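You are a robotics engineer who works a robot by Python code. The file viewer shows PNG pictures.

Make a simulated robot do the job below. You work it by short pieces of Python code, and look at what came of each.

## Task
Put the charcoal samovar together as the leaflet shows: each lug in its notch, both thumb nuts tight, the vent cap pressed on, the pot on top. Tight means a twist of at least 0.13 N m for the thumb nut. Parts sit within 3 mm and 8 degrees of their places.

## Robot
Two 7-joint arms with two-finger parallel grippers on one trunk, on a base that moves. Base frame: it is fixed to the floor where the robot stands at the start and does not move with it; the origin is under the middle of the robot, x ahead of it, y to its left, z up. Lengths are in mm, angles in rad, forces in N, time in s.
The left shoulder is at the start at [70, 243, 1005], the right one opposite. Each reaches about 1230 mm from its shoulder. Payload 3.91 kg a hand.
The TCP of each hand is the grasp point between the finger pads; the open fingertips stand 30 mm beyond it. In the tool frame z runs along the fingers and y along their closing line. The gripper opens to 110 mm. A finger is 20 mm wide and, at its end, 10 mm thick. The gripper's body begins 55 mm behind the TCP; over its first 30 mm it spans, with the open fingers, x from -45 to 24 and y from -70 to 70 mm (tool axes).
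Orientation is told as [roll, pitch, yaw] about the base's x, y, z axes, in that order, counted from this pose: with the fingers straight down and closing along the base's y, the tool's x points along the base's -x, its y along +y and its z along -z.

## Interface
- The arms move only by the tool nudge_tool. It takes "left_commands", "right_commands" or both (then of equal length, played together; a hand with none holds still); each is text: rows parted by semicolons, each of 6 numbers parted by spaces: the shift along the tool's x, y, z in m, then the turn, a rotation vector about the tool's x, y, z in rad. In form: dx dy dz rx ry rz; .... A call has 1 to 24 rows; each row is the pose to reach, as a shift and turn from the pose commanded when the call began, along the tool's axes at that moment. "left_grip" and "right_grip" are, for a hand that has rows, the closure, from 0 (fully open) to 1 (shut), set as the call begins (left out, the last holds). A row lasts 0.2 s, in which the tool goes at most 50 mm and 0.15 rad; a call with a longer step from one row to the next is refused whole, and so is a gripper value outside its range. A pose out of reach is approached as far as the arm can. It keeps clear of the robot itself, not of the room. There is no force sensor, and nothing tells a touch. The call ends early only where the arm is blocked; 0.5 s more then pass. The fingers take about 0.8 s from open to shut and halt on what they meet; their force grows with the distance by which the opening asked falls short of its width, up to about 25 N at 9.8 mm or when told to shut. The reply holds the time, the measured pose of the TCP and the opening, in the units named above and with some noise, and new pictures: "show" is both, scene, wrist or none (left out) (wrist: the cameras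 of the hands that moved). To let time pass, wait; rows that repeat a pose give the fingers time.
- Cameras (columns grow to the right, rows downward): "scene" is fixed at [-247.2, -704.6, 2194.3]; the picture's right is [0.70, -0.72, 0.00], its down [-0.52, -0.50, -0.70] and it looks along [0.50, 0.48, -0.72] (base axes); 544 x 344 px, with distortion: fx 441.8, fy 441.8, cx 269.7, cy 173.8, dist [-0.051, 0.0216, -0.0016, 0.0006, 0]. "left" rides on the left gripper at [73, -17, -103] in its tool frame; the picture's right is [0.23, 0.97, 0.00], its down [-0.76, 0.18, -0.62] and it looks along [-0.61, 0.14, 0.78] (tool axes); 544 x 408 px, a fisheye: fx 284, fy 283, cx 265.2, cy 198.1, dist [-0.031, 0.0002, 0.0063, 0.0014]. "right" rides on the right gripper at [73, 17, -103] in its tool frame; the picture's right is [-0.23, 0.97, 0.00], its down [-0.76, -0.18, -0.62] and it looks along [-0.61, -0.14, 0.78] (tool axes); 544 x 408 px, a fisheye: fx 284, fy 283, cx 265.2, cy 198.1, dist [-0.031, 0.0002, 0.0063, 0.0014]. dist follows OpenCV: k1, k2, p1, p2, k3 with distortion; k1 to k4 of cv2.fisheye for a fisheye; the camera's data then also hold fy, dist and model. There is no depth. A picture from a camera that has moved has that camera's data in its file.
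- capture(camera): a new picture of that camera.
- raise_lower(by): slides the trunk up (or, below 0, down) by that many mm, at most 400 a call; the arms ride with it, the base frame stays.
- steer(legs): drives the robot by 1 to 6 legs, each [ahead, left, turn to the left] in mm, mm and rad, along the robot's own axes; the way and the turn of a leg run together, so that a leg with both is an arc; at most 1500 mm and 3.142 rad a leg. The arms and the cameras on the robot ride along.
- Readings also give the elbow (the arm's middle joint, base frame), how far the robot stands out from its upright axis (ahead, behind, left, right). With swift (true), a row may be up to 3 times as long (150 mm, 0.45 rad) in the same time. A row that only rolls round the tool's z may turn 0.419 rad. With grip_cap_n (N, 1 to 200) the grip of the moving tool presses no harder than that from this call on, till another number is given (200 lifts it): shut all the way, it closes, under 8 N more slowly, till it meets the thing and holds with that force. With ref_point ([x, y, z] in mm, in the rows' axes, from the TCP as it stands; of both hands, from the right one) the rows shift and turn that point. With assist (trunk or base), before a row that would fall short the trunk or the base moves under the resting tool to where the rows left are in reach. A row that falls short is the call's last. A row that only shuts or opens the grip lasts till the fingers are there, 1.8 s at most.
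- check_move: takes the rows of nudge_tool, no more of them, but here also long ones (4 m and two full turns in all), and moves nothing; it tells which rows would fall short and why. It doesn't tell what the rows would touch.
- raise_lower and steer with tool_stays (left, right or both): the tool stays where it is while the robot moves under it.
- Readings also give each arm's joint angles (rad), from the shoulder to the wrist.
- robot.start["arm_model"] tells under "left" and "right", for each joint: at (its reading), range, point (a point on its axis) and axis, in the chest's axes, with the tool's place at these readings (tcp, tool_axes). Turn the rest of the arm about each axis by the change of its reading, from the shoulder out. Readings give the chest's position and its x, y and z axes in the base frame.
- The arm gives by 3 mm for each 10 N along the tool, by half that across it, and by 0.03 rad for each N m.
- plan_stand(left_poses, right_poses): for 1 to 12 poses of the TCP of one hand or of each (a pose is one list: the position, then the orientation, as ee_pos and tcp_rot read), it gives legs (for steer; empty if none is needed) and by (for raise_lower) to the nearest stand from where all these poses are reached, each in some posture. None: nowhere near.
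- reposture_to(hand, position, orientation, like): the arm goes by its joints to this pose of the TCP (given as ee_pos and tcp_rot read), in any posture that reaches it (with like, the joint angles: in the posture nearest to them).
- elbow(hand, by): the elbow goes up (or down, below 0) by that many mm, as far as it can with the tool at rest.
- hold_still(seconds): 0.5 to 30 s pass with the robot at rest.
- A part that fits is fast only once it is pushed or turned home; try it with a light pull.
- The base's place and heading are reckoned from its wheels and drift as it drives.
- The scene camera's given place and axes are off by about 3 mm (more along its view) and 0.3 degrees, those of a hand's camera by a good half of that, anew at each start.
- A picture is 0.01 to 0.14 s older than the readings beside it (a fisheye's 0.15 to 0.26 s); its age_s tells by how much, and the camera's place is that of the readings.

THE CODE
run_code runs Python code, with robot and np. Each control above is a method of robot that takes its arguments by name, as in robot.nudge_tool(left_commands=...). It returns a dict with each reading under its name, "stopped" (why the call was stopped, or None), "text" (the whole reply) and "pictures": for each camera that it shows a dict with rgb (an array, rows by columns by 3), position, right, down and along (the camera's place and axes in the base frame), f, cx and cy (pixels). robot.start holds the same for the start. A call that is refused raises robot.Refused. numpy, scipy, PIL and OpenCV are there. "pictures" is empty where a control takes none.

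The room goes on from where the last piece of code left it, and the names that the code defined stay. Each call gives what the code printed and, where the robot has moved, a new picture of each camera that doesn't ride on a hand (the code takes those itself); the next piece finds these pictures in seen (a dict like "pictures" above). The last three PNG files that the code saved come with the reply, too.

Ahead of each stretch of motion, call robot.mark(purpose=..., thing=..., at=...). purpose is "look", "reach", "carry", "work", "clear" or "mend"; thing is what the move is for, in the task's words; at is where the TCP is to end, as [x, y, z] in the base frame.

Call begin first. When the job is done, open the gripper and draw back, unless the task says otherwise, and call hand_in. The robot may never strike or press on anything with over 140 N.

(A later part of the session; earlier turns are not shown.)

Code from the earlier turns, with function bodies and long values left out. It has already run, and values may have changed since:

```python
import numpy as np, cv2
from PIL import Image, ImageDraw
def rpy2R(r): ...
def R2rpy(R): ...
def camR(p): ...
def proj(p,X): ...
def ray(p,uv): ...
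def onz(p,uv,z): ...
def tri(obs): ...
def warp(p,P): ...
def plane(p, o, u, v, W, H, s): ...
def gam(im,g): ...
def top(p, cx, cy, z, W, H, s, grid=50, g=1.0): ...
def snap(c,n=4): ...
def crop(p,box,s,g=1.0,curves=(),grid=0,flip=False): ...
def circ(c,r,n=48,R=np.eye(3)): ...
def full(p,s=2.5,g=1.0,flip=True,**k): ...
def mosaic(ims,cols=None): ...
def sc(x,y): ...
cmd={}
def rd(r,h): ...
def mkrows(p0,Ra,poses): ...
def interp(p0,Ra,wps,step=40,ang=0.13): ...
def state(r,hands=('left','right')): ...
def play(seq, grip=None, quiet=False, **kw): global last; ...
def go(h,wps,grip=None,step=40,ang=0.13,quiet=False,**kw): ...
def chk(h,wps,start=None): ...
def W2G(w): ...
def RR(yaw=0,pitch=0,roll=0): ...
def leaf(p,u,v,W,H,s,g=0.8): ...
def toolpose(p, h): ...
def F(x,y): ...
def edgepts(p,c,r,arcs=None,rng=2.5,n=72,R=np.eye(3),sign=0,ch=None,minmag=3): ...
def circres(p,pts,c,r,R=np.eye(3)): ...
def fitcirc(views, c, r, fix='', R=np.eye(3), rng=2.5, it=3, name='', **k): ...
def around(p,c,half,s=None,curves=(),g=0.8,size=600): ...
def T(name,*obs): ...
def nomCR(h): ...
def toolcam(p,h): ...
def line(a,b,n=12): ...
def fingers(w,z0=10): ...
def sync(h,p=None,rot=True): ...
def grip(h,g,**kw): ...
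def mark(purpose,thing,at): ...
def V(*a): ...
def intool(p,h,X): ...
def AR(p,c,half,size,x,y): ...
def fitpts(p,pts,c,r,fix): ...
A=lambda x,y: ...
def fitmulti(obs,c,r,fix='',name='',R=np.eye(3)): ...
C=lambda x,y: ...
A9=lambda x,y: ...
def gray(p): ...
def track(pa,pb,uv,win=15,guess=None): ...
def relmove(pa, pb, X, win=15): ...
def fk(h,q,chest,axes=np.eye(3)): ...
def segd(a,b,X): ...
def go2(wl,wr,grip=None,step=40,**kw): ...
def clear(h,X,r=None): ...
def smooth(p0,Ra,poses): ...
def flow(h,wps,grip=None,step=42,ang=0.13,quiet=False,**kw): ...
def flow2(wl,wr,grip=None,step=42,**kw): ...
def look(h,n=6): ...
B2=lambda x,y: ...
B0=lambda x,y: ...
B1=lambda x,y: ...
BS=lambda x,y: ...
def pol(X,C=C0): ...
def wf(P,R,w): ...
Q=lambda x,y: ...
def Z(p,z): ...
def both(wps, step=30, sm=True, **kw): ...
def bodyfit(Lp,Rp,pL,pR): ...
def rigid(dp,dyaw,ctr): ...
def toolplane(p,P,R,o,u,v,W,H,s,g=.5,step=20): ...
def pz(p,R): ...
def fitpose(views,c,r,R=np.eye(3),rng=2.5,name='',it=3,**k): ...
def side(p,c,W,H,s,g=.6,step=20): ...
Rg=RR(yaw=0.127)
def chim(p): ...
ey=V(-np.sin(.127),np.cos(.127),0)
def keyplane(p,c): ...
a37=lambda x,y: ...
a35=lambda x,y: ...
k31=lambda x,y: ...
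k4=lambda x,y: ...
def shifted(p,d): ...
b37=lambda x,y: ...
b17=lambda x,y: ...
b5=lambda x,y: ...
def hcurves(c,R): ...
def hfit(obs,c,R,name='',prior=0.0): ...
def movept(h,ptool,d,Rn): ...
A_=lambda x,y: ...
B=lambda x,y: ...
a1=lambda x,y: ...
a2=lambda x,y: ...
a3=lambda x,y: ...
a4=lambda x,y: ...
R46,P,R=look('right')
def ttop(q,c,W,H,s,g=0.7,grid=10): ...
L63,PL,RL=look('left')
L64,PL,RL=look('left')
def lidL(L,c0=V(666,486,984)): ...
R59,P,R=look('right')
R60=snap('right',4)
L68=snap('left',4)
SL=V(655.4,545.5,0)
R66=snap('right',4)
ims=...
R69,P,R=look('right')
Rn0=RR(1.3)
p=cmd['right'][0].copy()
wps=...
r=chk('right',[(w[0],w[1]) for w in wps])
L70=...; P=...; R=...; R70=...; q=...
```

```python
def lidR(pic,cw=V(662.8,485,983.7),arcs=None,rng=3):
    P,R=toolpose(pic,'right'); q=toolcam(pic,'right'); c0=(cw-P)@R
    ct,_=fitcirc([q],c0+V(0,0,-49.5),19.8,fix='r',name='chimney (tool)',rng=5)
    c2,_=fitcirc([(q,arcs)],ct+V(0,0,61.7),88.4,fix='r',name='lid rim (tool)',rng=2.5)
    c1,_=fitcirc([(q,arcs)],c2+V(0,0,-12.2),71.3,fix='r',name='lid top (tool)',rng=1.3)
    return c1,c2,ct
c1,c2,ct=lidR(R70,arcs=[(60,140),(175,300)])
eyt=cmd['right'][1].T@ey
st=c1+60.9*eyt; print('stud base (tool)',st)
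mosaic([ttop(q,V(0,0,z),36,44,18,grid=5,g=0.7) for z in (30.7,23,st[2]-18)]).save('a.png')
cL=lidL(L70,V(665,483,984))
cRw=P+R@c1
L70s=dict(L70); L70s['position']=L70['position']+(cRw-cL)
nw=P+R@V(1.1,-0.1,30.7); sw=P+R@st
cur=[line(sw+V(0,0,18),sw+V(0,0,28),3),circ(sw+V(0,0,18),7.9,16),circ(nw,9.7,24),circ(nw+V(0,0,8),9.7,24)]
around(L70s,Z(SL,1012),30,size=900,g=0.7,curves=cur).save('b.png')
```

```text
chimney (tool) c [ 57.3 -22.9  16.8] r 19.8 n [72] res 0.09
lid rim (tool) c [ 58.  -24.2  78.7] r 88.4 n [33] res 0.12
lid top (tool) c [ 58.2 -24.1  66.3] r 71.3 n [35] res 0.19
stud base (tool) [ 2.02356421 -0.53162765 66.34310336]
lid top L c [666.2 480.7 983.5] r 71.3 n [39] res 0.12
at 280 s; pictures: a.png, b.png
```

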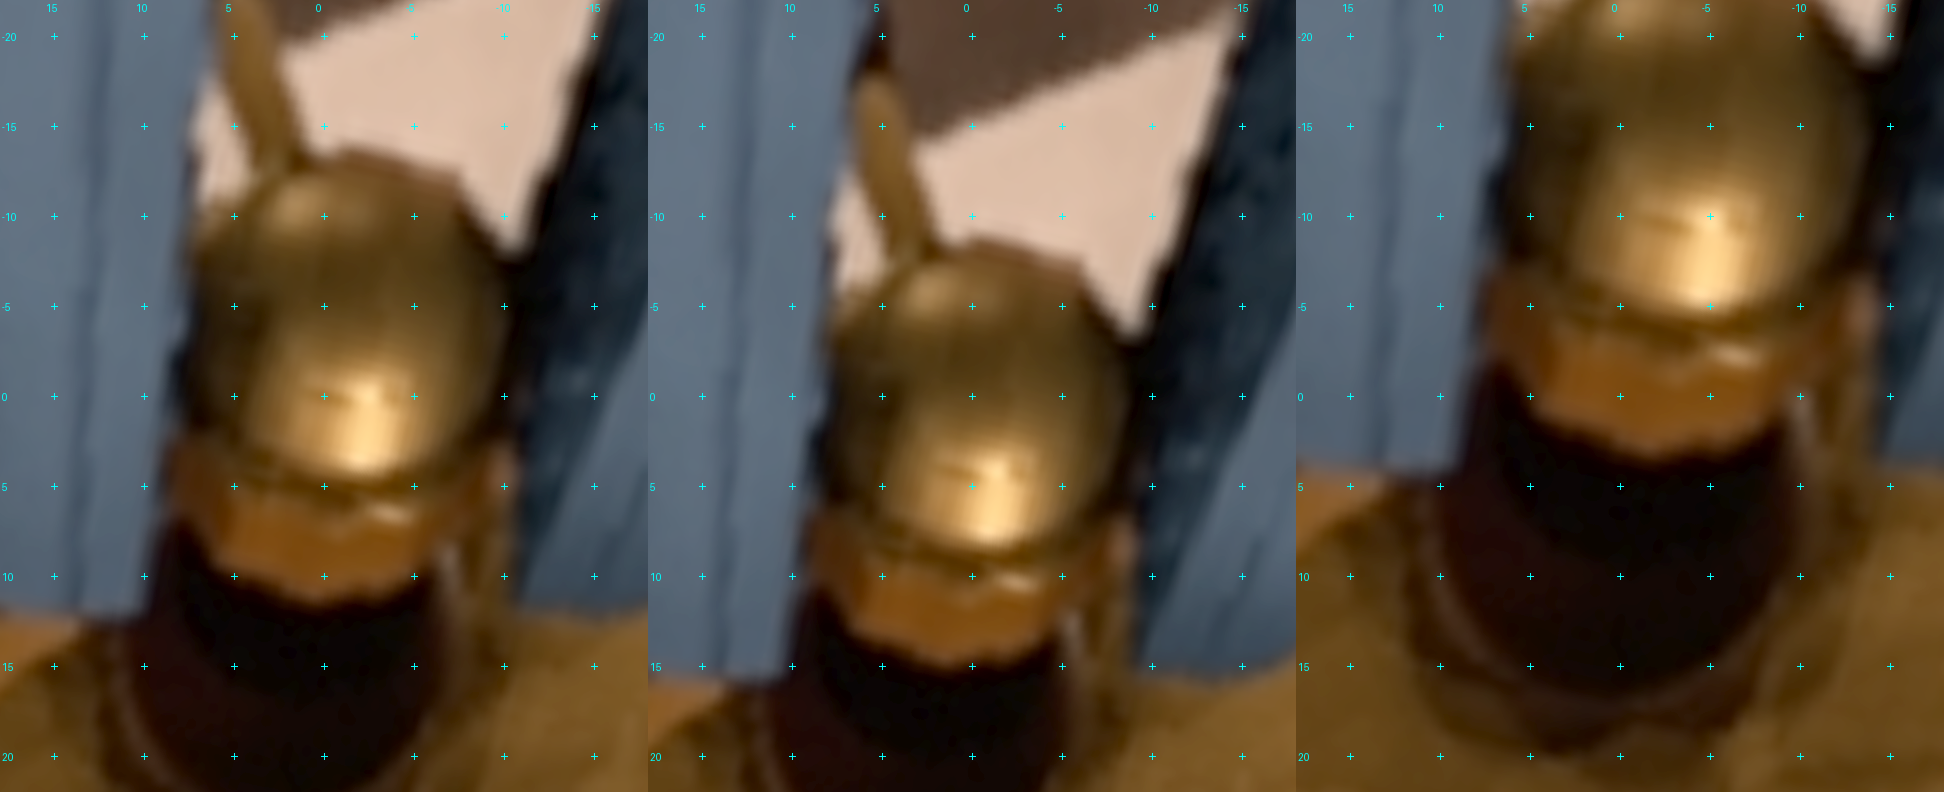

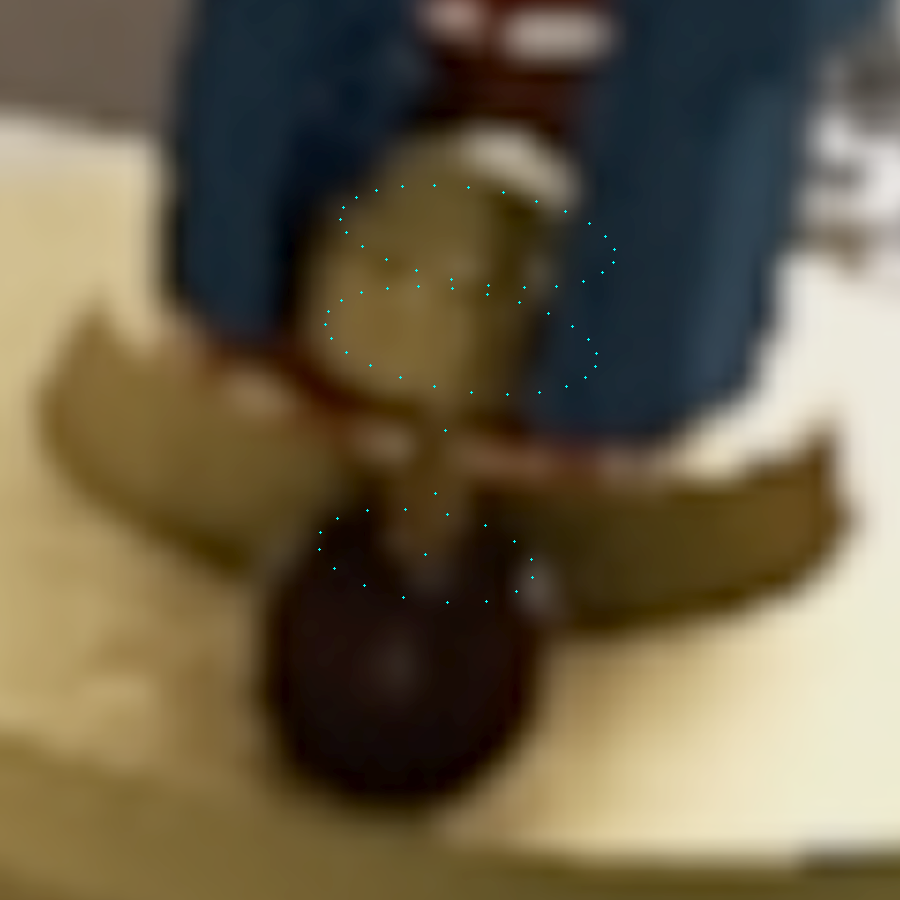

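```python
p=cmd['right'][0]+Rn0@V(0.3,-0.4,0)
go('right',[(Z(p,1046),Rn0,5),(Z(p,1040),Rn0,2)])
robot.hold_still(seconds=0.5)
def lidfit(pic,c0,arcs):
    q=toolcam(pic,'right')
    c2,_=fitcirc([(q,arcs)],c0+V(0,0,12.2),88.4,fix='r',name='lid rim (tool)',rng=3)
    c1,_=fitcirc([(q,arcs)],c2+V(0,0,-12.2),71.3,fix='r',name='lid top (tool)',rng=1.3)
    return c1
R71,P,R=look('right'); L71,PL,RL=look('left'); q=toolcam(R71,'right')
c1=lidfit(R71,V(57.9,-23.8,55.5),[(60,140),(175,300)])
mosaic([ttop(q,V(0,0,30.7),36,44,17,grid=5,g=0.7),around(L71,Z(SL,1008),30,size=750,g=0.7)]).save('a.png')
```

```text
right pos [ 657.   545.8 1045.9] rpy [-0.003 -0.003  1.3  ] w 18.9 | dev [1.3 0.7 5.9] [ 0.002 -0.004 -0.   ] | q [ 1.61 -0.04 -1.85  1.55 -1.54  1.28 -2.86] elb [ 614.   57. 1380.]
t 281.0 chest [10.6, 250.0, 1370.1] stopped None
lid rim (tool) c [ 59.2 -25.   68.1] r 88.4 n [18] res 0.30
lid top (tool) c [ 60.1 -24.6  55.5] r 71.3 n [26] res 0.23
at 282 s; pictures: scene, a.png
```

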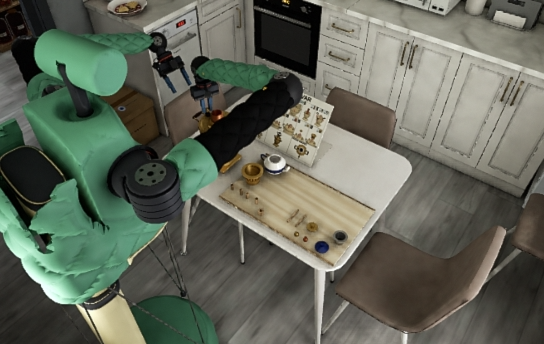

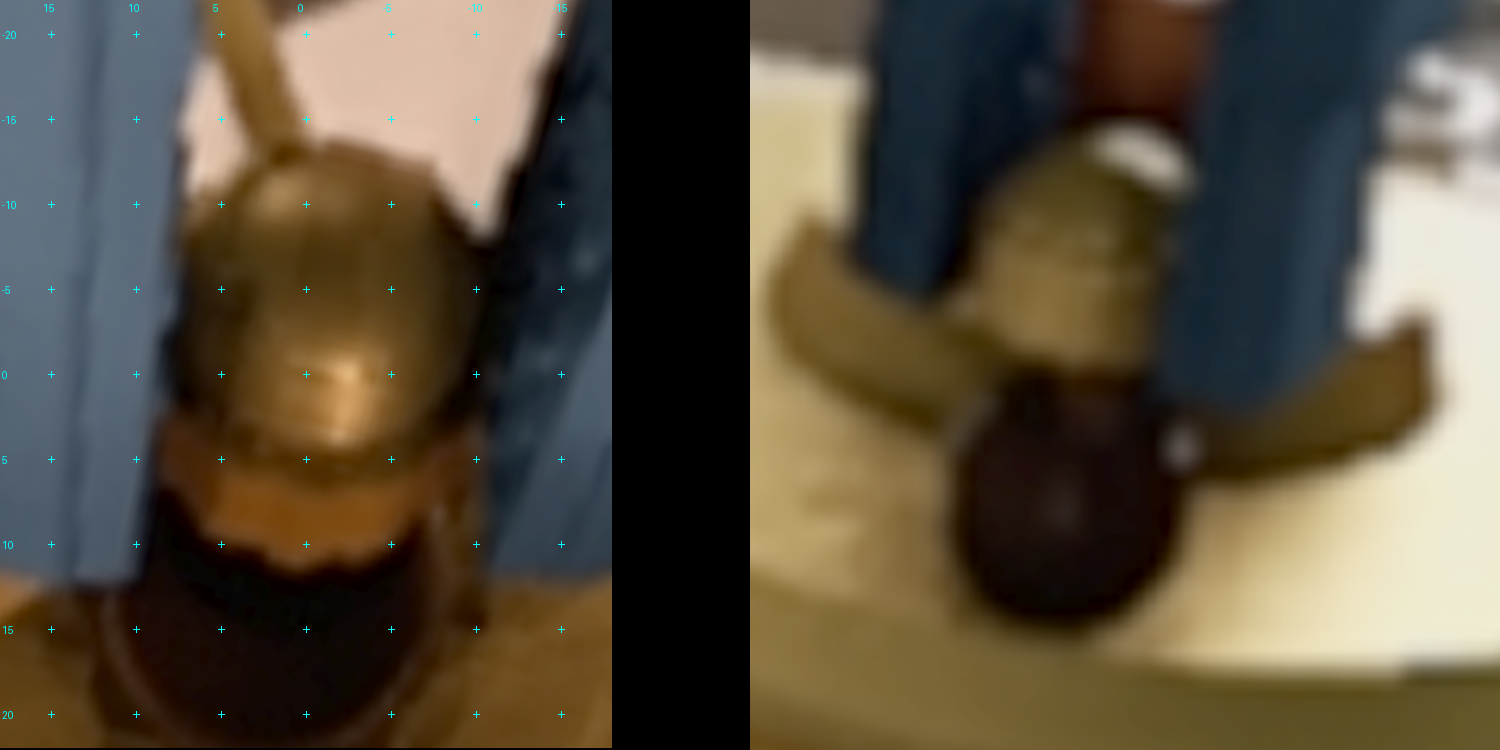

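```python
c1=lidfit(R71,V(58.2,-24,60.5),[(60,140),(175,300)])
ct,_=fitcirc([q],c1+V(0,0,-49.5),19.8,fix='r',name='chimney (tool)',rng=3)
ims=[]
for nm,L in (('L63',L63),('L64',L64),('L68',L68)):
    try: cL=lidL(L,V(666,483,984))
    except Exception as e: print(e)
    s=cL+60.9*ey
    ims.append(side(L,s+V(0,0,20),30,50,16,g=0.7,step=5)); print(nm,s)
mosaic(ims).save('a.png')
ims=[]
for nm,pic,c0,arcs,sg in (('R59',R59,V(-61.6,-0.6,35.2),[(-100,-28),(28,100)],1),('R60',R60,V(-61.6,-0.6,68),[(-100,100)],1),('R66',R66,V(60.1,-0.2,68),[(80,280)],-1)):
    c=lidfit(pic,c0,arcs); s=c+V(sg*60.9,0,0); qq=toolcam(pic,'right')
    ims.append(around(qq,s+V(0,0,-22),25,size=600,g=0.6,curves=[line(s+V(0,0,-18),s+V(0,0,-34),5),circ(s+V(0,0,-18),7.9,16)]))
mosaic(ims).save('b.png')
```

```text
lid rim (tool) c [ 58.8 -23.7  72.7] r 88.4 n [33] res 0.10
lid top (tool) c [ 59.2 -23.6  60.3] r 71.3 n [36] res 0.11
chimney (tool) c [ 58.2 -22.6  10.9] r 19.8 n [72] res 0.10
lid top L c [666.7 480.8 984.1] r 71.3 n [39] res 0.10
L63 [658.99610152 541.21054549 984.05248231]
lid top L c [667.  480.7 983.9] r 71.3 n [39] res 0.09
L64 [659.24958949 541.09794243 983.90330387]
lid top L c [666.3 480.7 983.2] r 71.3 n [39] res 0.10
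L68 [658.6067207  541.12041994 983.22967224]
lid rim (tool) c [-61.6  -0.8  47.2] r 88.4 n [23] res 0.31
lid top (tool) c [-61.6  -0.6  35.3] r 71.3 n [24] res 0.10
lid rim (tool) c [-61.5   0.3  81.6] r 88.4 n [34] res 0.29
lid top (tool) c [-61.2   0.5  69.7] r 71.3 n [33] res 0.09
lid rim (tool) c [59.5  0.  80.8] r 88.4 n [33] res 0.10
lid top (tool) c [59.7  0.2 68.5] r 71.3 n [32] res 0.15
at 282 s; pictures: a.png, b.png
```

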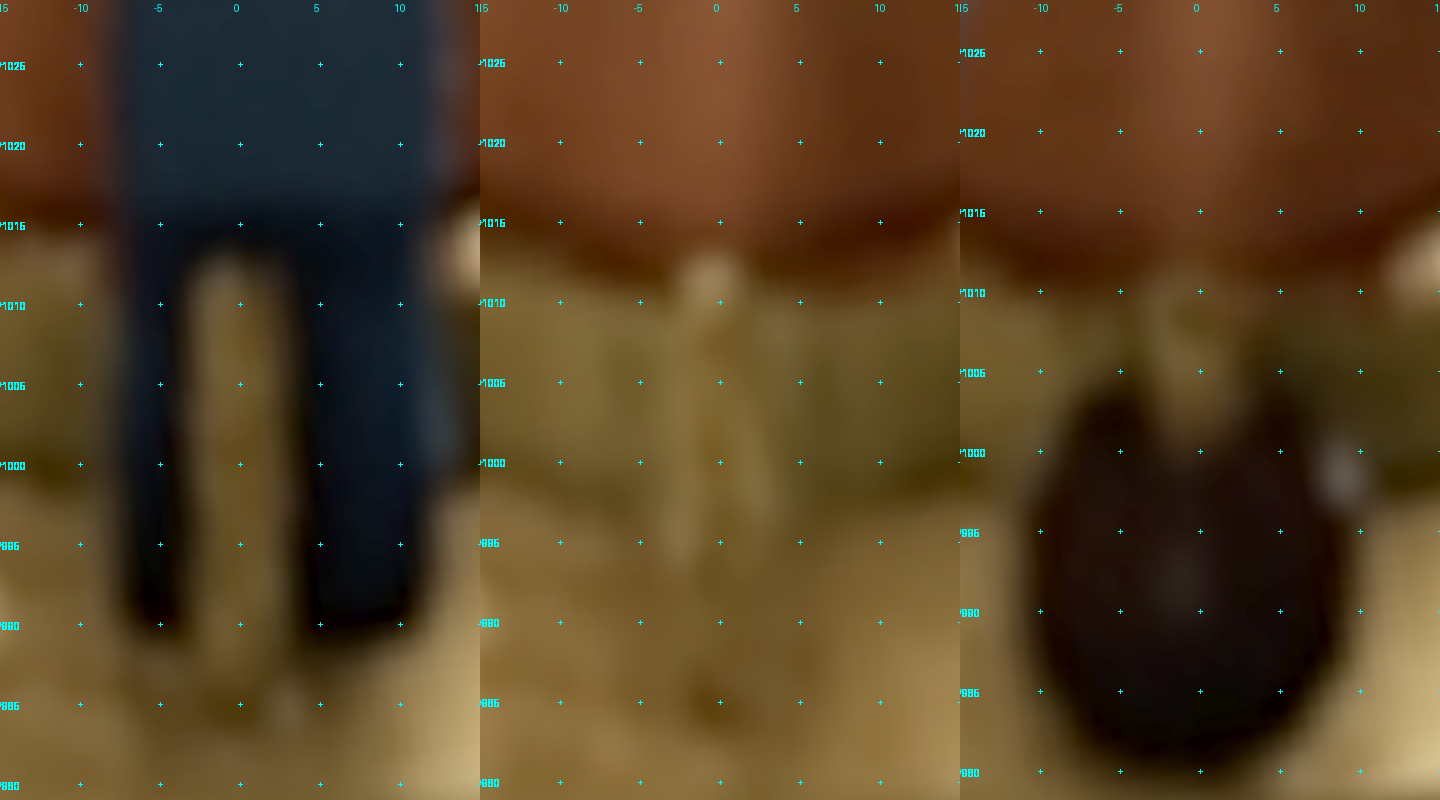

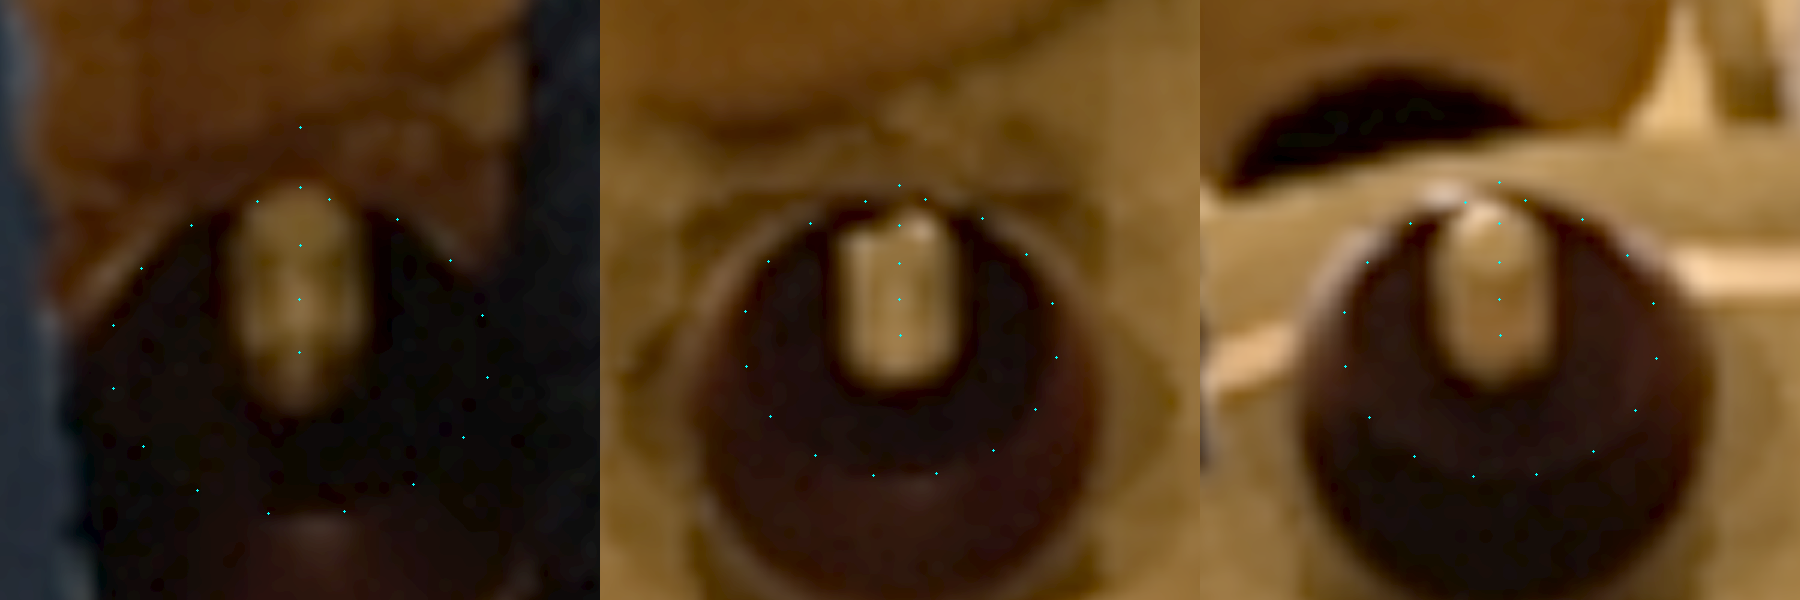

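```python
p=cmd['right'][0]+Rn0@V(0.7,0.2,0)
mark('mend','thumb nut',Z(p,1043))
go('right',[(Z(p,1047),Rn0,4)])
robot.hold_still(seconds=0.5)
R72,P,R=look('right'); L72,PL,RL=look('left',10); q=toolcam(R72,'right')
c1=lidfit(R72,V(57.5,-23.8,62.3),[(60,140),(175,300)])
st=c1+60.9*eyt; print('stud',st)
cL=lidL(L72,V(666,481,983.5)); s=cL+60.9*ey
mosaic([ttop(q,V(0,0,31.5),36,44,18,grid=5,g=0.7),side(L72,s+V(0,0,25),40,50,16,g=0.7,step=5)]).save('a.png')
```

```text
right pos [ 656.6  544.5 1047. ] rpy [-3.0e-03 -1.0e-03  1.3e+00] w 18.9 | dev [1.3 0.  0. ] [ 0.    -0.003 -0.   ] | q [ 1.61 -0.03 -1.85  1.55 -1.54  1.28 -2.86] elb [ 611.   56. 1380.]
t 282.4 chest [13.5, 250.5, 1369.5] stopped None
lid rim (tool) c [ 57.7 -24.3  74.1] r 88.4 n [31] res 0.10
lid top (tool) c [ 58.1 -24.3  61.6] r 71.3 n [36] res 0.11
stud [ 1.92896884 -0.66642879 61.60273234]
lid top L c [666.2 481.1 983.7] r 71.3 n [40] res 0.15
at 283 s; pictures: scene, a.png
```

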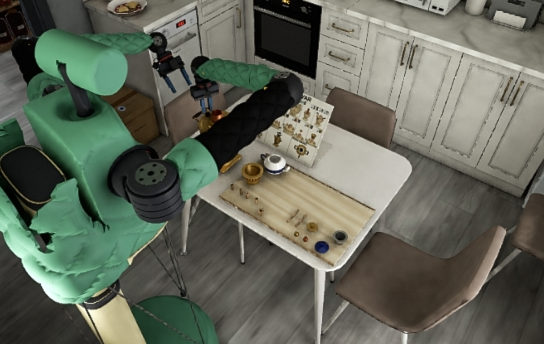

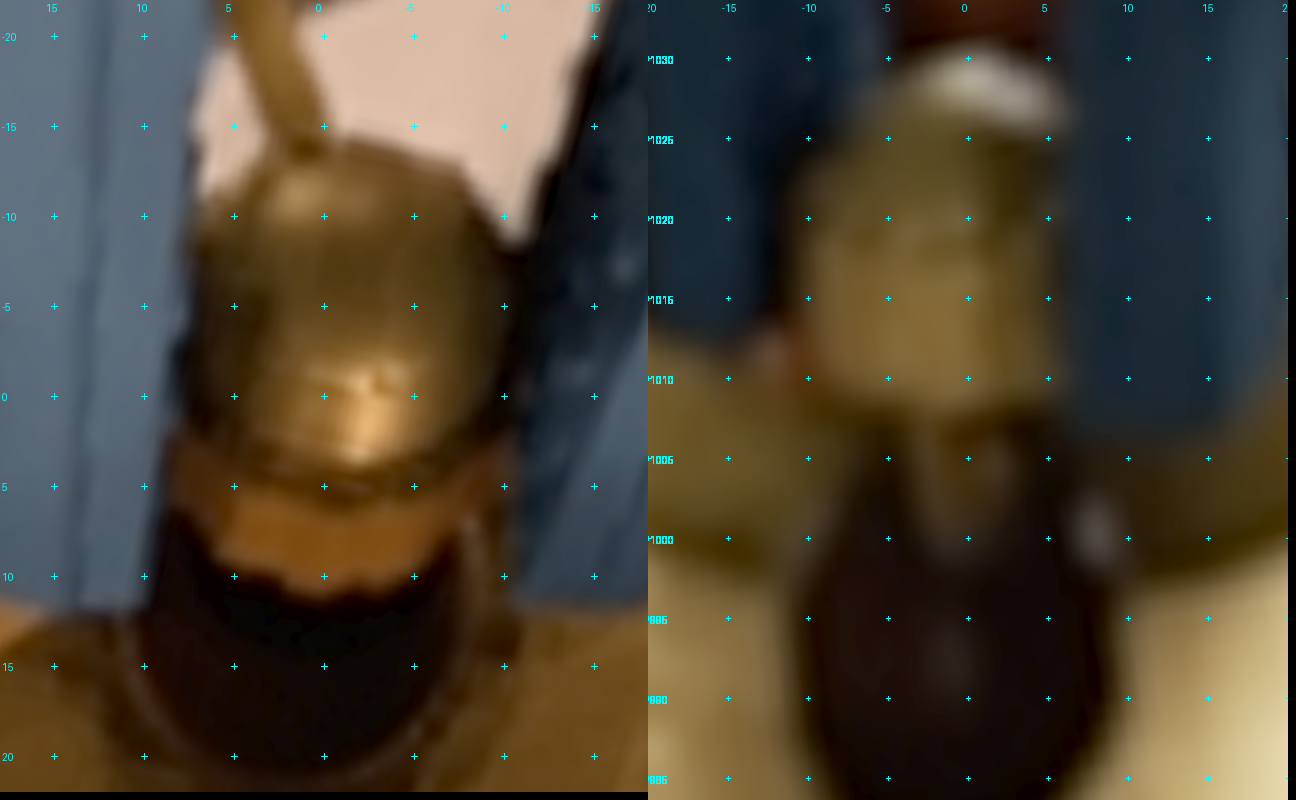

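```python
p=cmd['right'][0]+Rn0@V(1.1,-0.4,0)
mark('carry','thumb nut',Z(p,1043))
play({'right':[(Z(p,1047),Rn0),(Z(p,1047),Rn0),(Z(p,1045.5),Rn0),(Z(p,1044),Rn0),(Z(p,1043),Rn0)]})
robot.hold_still(seconds=0.5)
R73,P,R=look('right'); L73,PL,RL=look('left',10); q=toolcam(R73,'right')
c1=lidfit(R73,V(57.0,-23.8,59),[(60,140),(175,300)])
st=c1+60.9*eyt; print('stud',st)
cL=lidL(L73,V(666,481,983.5)); s=cL+60.9*ey
mosaic([ttop(q,V(0,0,31.5),36,44,18,grid=5,g=0.7),side(L73,s+V(0,0,25),40,50,16,g=0.7,step=5)]).save('a.png')
```

```text
right pos [ 655.1  544.5 1042.9] rpy [-3.0e-03 -1.0e-03  1.3e+00] w 18.9 | dev [-0.3  1.2 -0.1] [ 0.    -0.003 -0.   ] | q [ 1.61 -0.03 -1.85  1.55 -1.54  1.28 -2.86] elb [ 610.   59. 1381.]
t 284.1 chest [13.5, 250.5, 1369.6] stopped None
lid rim (tool) c [ 56.7 -24.6  70.2] r 88.4 n [32] res 0.11
lid top (tool) c [ 56.8 -24.5  58. ] r 71.3 n [35] res 0.11
stud [ 0.61593255 -0.93095915 57.9962352 ]
lid top L c [666.  480.8 983.7] r 71.3 n [40] res 0.19
at 285 s; pictures: scene, a.png
```

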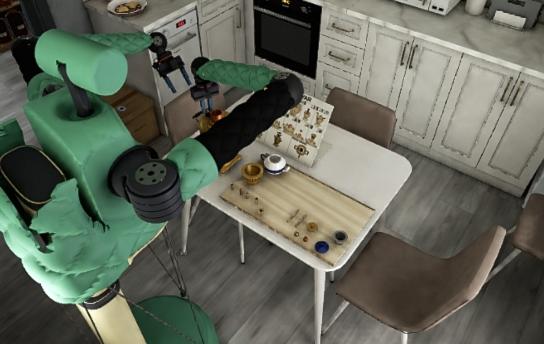

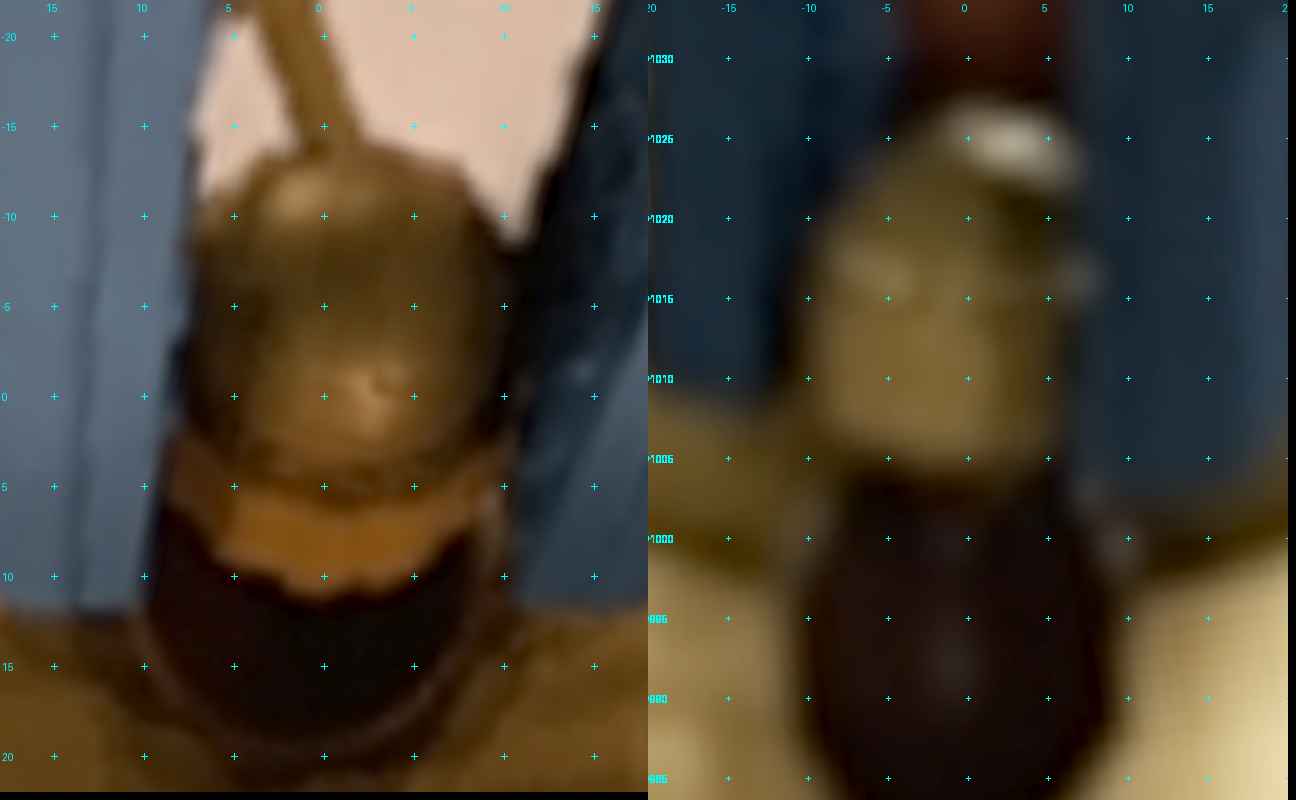

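```python
p=cmd['right'][0]+Rn0@V(0,-0.4,0)
go('right',[(Z(p,1039.5),Rn0,1.2)])
robot.hold_still(seconds=0.5)
R74,P,R=look('right'); L74,PL,RL=look('left',10); q=toolcam(R74,'right')
c1=lidfit(R74,V(57.0,-24.1,55.5),[(60,140),(175,300)])
st=c1+60.9*eyt; print('stud',st)
cL=lidL(L74,V(666,481,983.5)); s=cL+60.9*ey
mosaic([ttop(q,V(0,0,31.5),36,44,18,grid=5,g=0.7),side(L74,s+V(0,0,25),40,50,16,g=0.7,step=5)]).save('a.png')
```

```text
right pos [ 655.9  543.1 1039.1] rpy [-1.0e-03 -1.0e-03  1.3e+00] w 18.9 | dev [ 0.1 -0.1 -0.4] [ 0.001 -0.001 -0.   ] | q [ 1.6  -0.03 -1.86  1.55 -1.54  1.28 -2.86] elb [ 610.   57. 1377.]
t 285.5 chest [13.5, 250.6, 1369.6] stopped None
lid rim (tool) c [ 56.9 -23.9  66.3] r 88.4 n [32] res 0.10
lid top (tool) c [ 57.  -23.8  54.2] r 71.3 n [36] res 0.10
stud [ 0.87932103 -0.20452685 54.21684539]
lid top L c [666.1 480.6 983.6] r 71.3 n [41] res 0.11
at 286 s; pictures: scene, a.png
```

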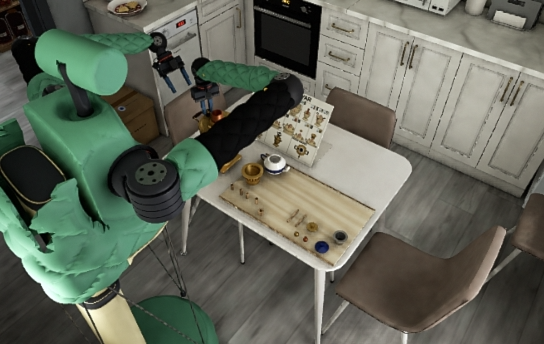

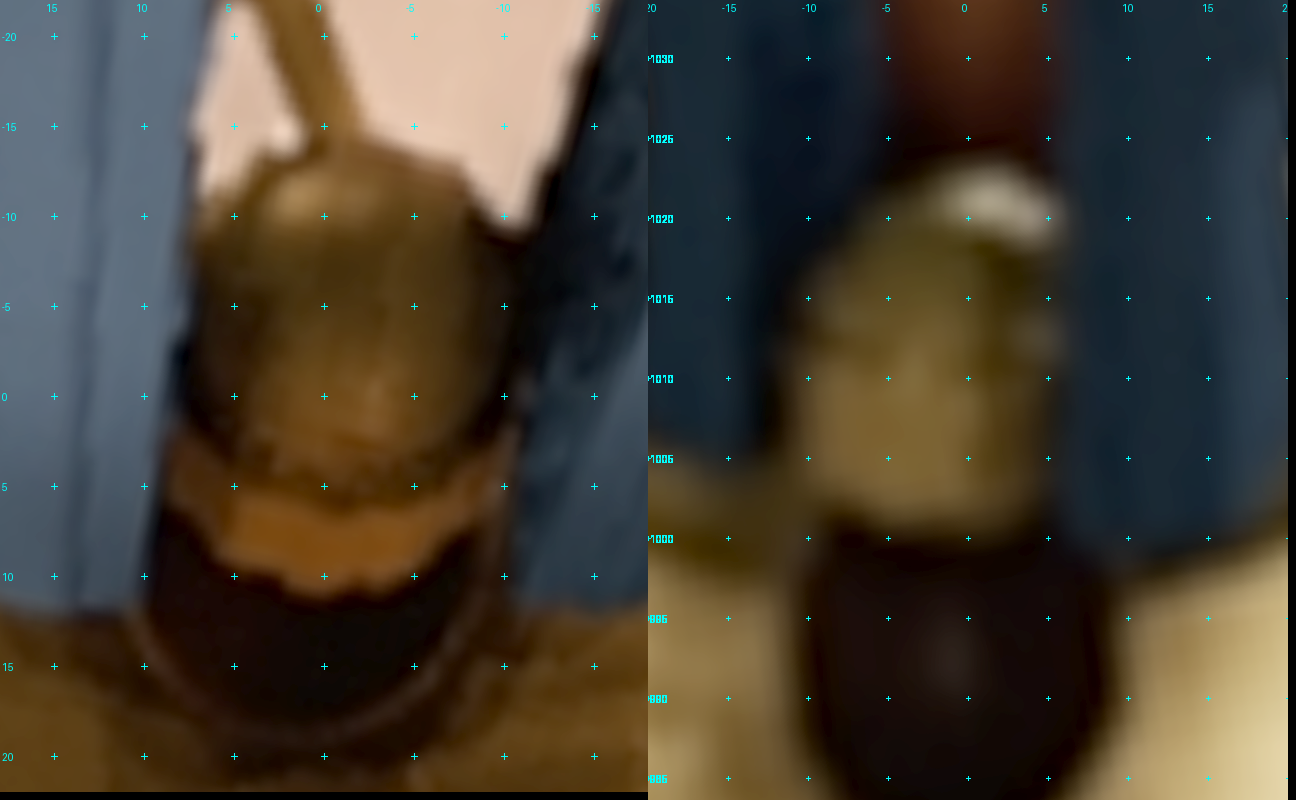

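```python
p=cmd['right'][0].copy()
go('right',[(Z(p,1037),Rn0,1.3)])
robot.hold_still(seconds=0.5)
R75,P,R=look('right'); L75,PL,RL=look('left',10); q=toolcam(R75,'right')
c1=lidfit(R75,V(57.0,-23.8,53),[(60,140),(175,300)])
st=c1+60.9*eyt; print('stud',st)
cL=lidL(L75,V(666,481,983.5)); s=cL+60.9*ey
mosaic([ttop(q,V(0,0,31.5),36,44,18,grid=5,g=0.7),side(L75,s+V(0,0,25),40,50,16,g=0.7,step=5)]).save('a.png')
```

```text
right pos [ 655.8  543.1 1039. ] rpy [-1.0e-03 -1.0e-03  1.3e+00] w 18.9 | dev [-0.  -0.1  2. ] [ 0.001 -0.001 -0.   ] | q [ 1.6  -0.03 -1.86  1.55 -1.54  1.28 -2.86] elb [ 610.   57. 1377.]
t 286.5 chest [13.0, 250.5, 1369.8] stopped None
lid rim (tool) c [ 57.  -23.8  66.2] r 88.4 n [32] res 0.10
lid top (tool) c [ 57.2 -23.8  54.1] r 71.3 n [35] res 0.10
stud [ 1.01026152 -0.16426416 54.09705986]
lid top L c [666.2 480.5 983.6] r 71.3 n [40] res 0.12
at 287 s; pictures: scene, a.png
```

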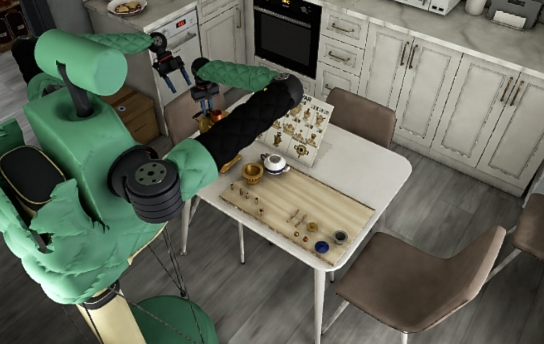

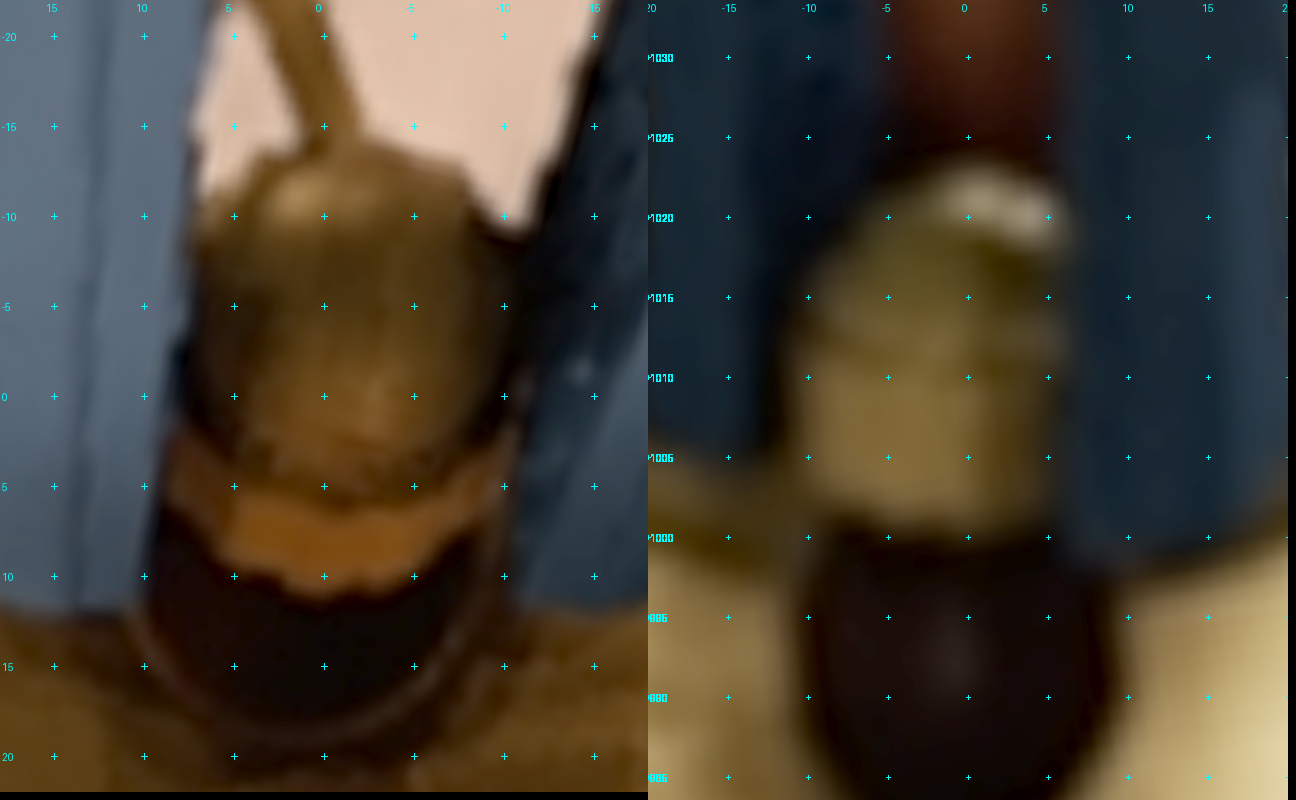

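```python
def turn(y0,y1,z1,st=0.3,quiet=False,**kw):
    p0=cmd['right'][0].copy(); n=int(np.ceil(abs(y1-y0)/st))
    seq=[(Z(p0,p0[2]+(z1-p0[2])*i/n),RR(y0+(y1-y0)*i/n)) for i in range(1,n+1)]
    return play({'right':seq},quiet=quiet,**kw)
def arcs_for(yaw,sgn):
    # visible parts of the lid's edge in the tool frame
    return None
def studcheck(sgn,zg,nm,left=True):
    Rp,P,R=look('right'); q=toolcam(Rp,'right'); e=cmd['right'][1].T@ey
    c0=V(1,0,zg)-sgn*60.9*e
    # only edge points clear of fingers and body
    a=np.arange(0,360,5); X=circ(c0,80,72); uv=proj(q,X); fx=(544-uv[:,0])*2.5; fy=(408-uv[:,1])*2.5
    ok=(fy>545-0.155*(fx-230))&~((fx>500)&(fx<910)&(fy<725))&(fy<1005)&(np.hypot(X[:,0],X[:,1])>30)
    arcs=[(float(v)-1,float(v)+1) for v in a[ok]]
    c1=lidfit(Rp,c0,arcs); st=c1+sgn*60.9*e; print(nm,'stud',np.round(st,2))
    ims=[ttop(q,V(0,0,31.5),36,44,18,grid=5,g=0.7)]; L=None
    if left:
        L=snap('left',10); cL=lidL(L,V(666,481,983.5)); ims.append(side(L,cL+sgn*60.9*ey+V(0,0,25),40,50,16,g=0.7,step=5))
    return Rp,L,st,mosaic(ims)
mark('work','thumb nut',Z(cmd['right'][0],1036))
turn(1.3,-1.44,1036.3)
robot.hold_still(seconds=0.5)
R76,L76,st,im=studcheck(1,53,'after 2.74'); im.save('a.png')
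```

```text
right pos [ 657.6  545.4 1038.6] rpy [ 0.002  0.005 -1.442] w 18.9 | dev [1.8 2.2 2.3] [ 0.005 -0.001 -0.002] | q [ 1.66 -0.05 -1.92  1.55 -1.48  1.21 -0.13] elb [ 611.   62. 1400.]
t 289.4 chest [12.4, 251.4, 1367.5] stopped None
lid rim (tool) c [-60.2  -1.   65.9] r 88.4 n [20] res 0.32
lid top (tool) c [-60.8  -0.9  52.8] r 71.3 n [24] res 0.09
after 2.74 stud [ 0.11 -0.69 52.84]
lid top L c [666.1 480.8 983.8] r 71.3 n [39] res 0.11
at 290 s; pictures: scene, a.png
```

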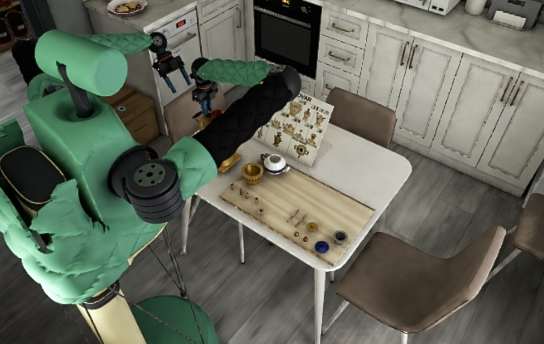

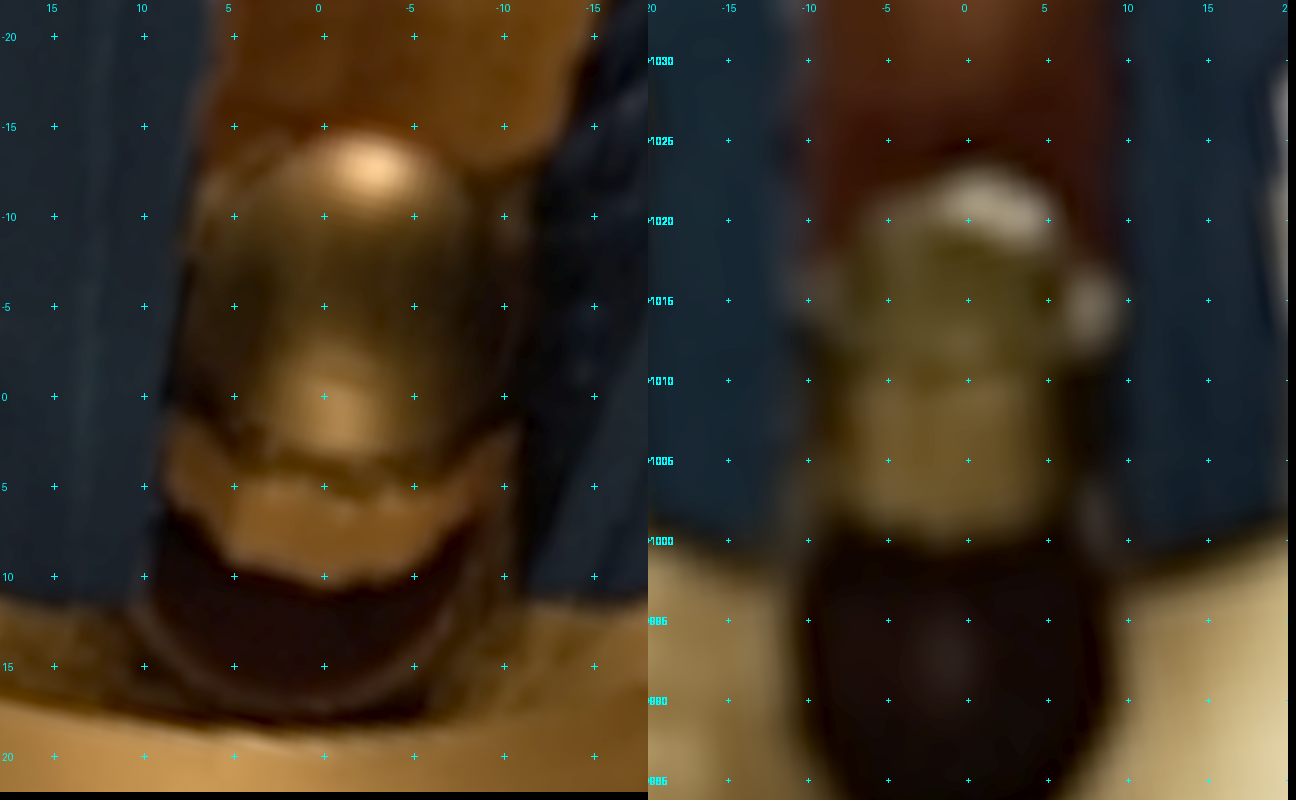

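```python
def ribs(pic,c=(0.6,-0.3),g=0.6):
    # unrolled near side of the knurled ring, in the tool frame
    q=toolcam(pic,'right'); a=np.radians(np.linspace(75,-75,750)); z=np.linspace(20,36,200)
    X=np.stack([c[0]+9.6*np.cos(a)[None,:]+0*z[:,None],c[1]+9.6*np.sin(a)[None,:]+0*z[:,None],z[:,None]+0*a[None,:]],-1)
    im=Image.fromarray(gam(warp(q,X),g)); d=ImageDraw.Draw(im)
    for v in range(-60,61,15): d.line([(75-v)*5,0,(75-v)*5,10],fill=(0,255,255)); d.text(((75-v)*5+2,0),str(v),fill=(0,255,255))
    return im
cmd['right']=(cmd['right'][0],cmd['right'][1])
p=cmd['right'][0]+V(0.5,0.8,0)
play({'right':[(p,RR(-1.64))]})
robot.hold_still(seconds=0.5)
R77=snap('right',10)
mosaic([ribs(x) for x in (R70,R75,R76,R77)],1).save('a.png')
```

```text
right pos [ 657.6  545.5 1038.5] rpy [ 0.004  0.007 -1.64 ] w 18.9 | dev [1.3 1.5 2.2] [ 0.007 -0.004 -0.   ] | q [ 1.66 -0.05 -1.92  1.55 -1.48  1.21  0.07] elb [ 609.   68. 1402.]
t 290.5 chest [11.4, 250.3, 1367.4] stopped None
at 291 s; pictures: scene, a.png
```

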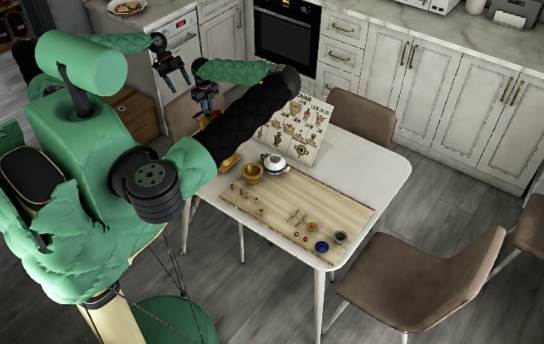

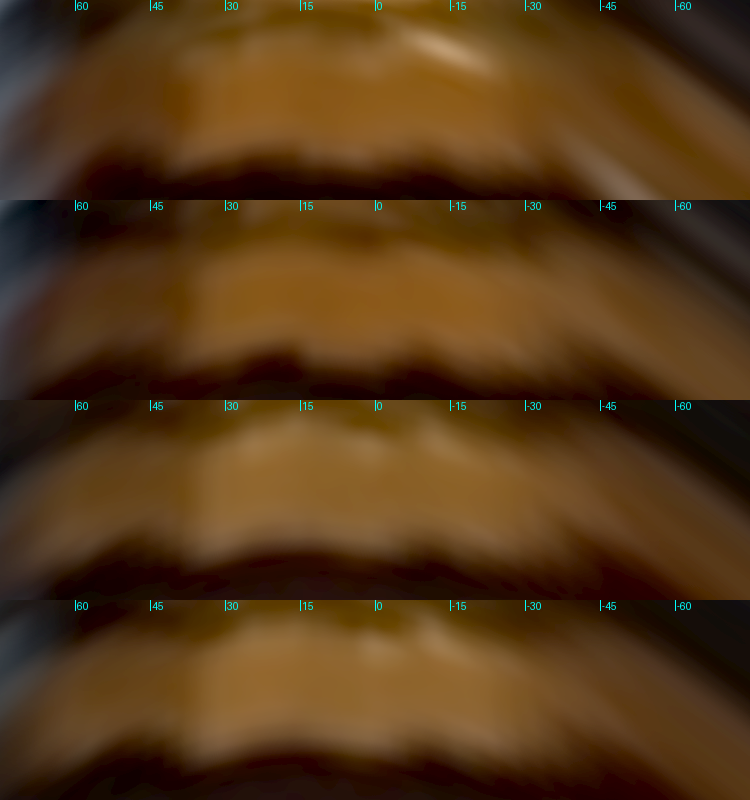

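```python
p0=cmd['right'][0].copy(); n=10
seq=[(p0+V(0.3,0.3,-0.2)*i/n,RR(-1.64+(-4.4+1.64)*i/n)) for i in range(1,n+1)]
play({'right':seq})
robot.hold_still(seconds=0.5)
R78,L78,st,im=studcheck(1,52.3,'after 5.7'); im.save('a.png')
mosaic([ribs(x) for x in (R75,R77,R78)],1).save('b.png')
```

```text
right pos [ 658.   544.  1036.9] rpy [-0.002  0.003  1.879] w 18.9 | dev [ 1.4 -0.3  0.8] [-0.002 -0.003 -0.004] | q [ 1.77 -0.1  -2.04  1.54 -1.34  1.09  2.81] elb [ 600.   90. 1456.]
t 293.4 chest [11.0, 251.1, 1364.6] stopped None
lid rim (tool) c [61.5 11.6 63.5] r 88.4 n [23] res 0.22
lid top (tool) c [60.3 11.5 52.5] r 71.3 n [27] res 0.10
after 5.7 stud [ 0.43  0.25 52.48]
lid top L c [666.1 481.6 983.6] r 71.3 n [39] res 0.10
at 294 s; pictures: scene, a.png, b.png
```

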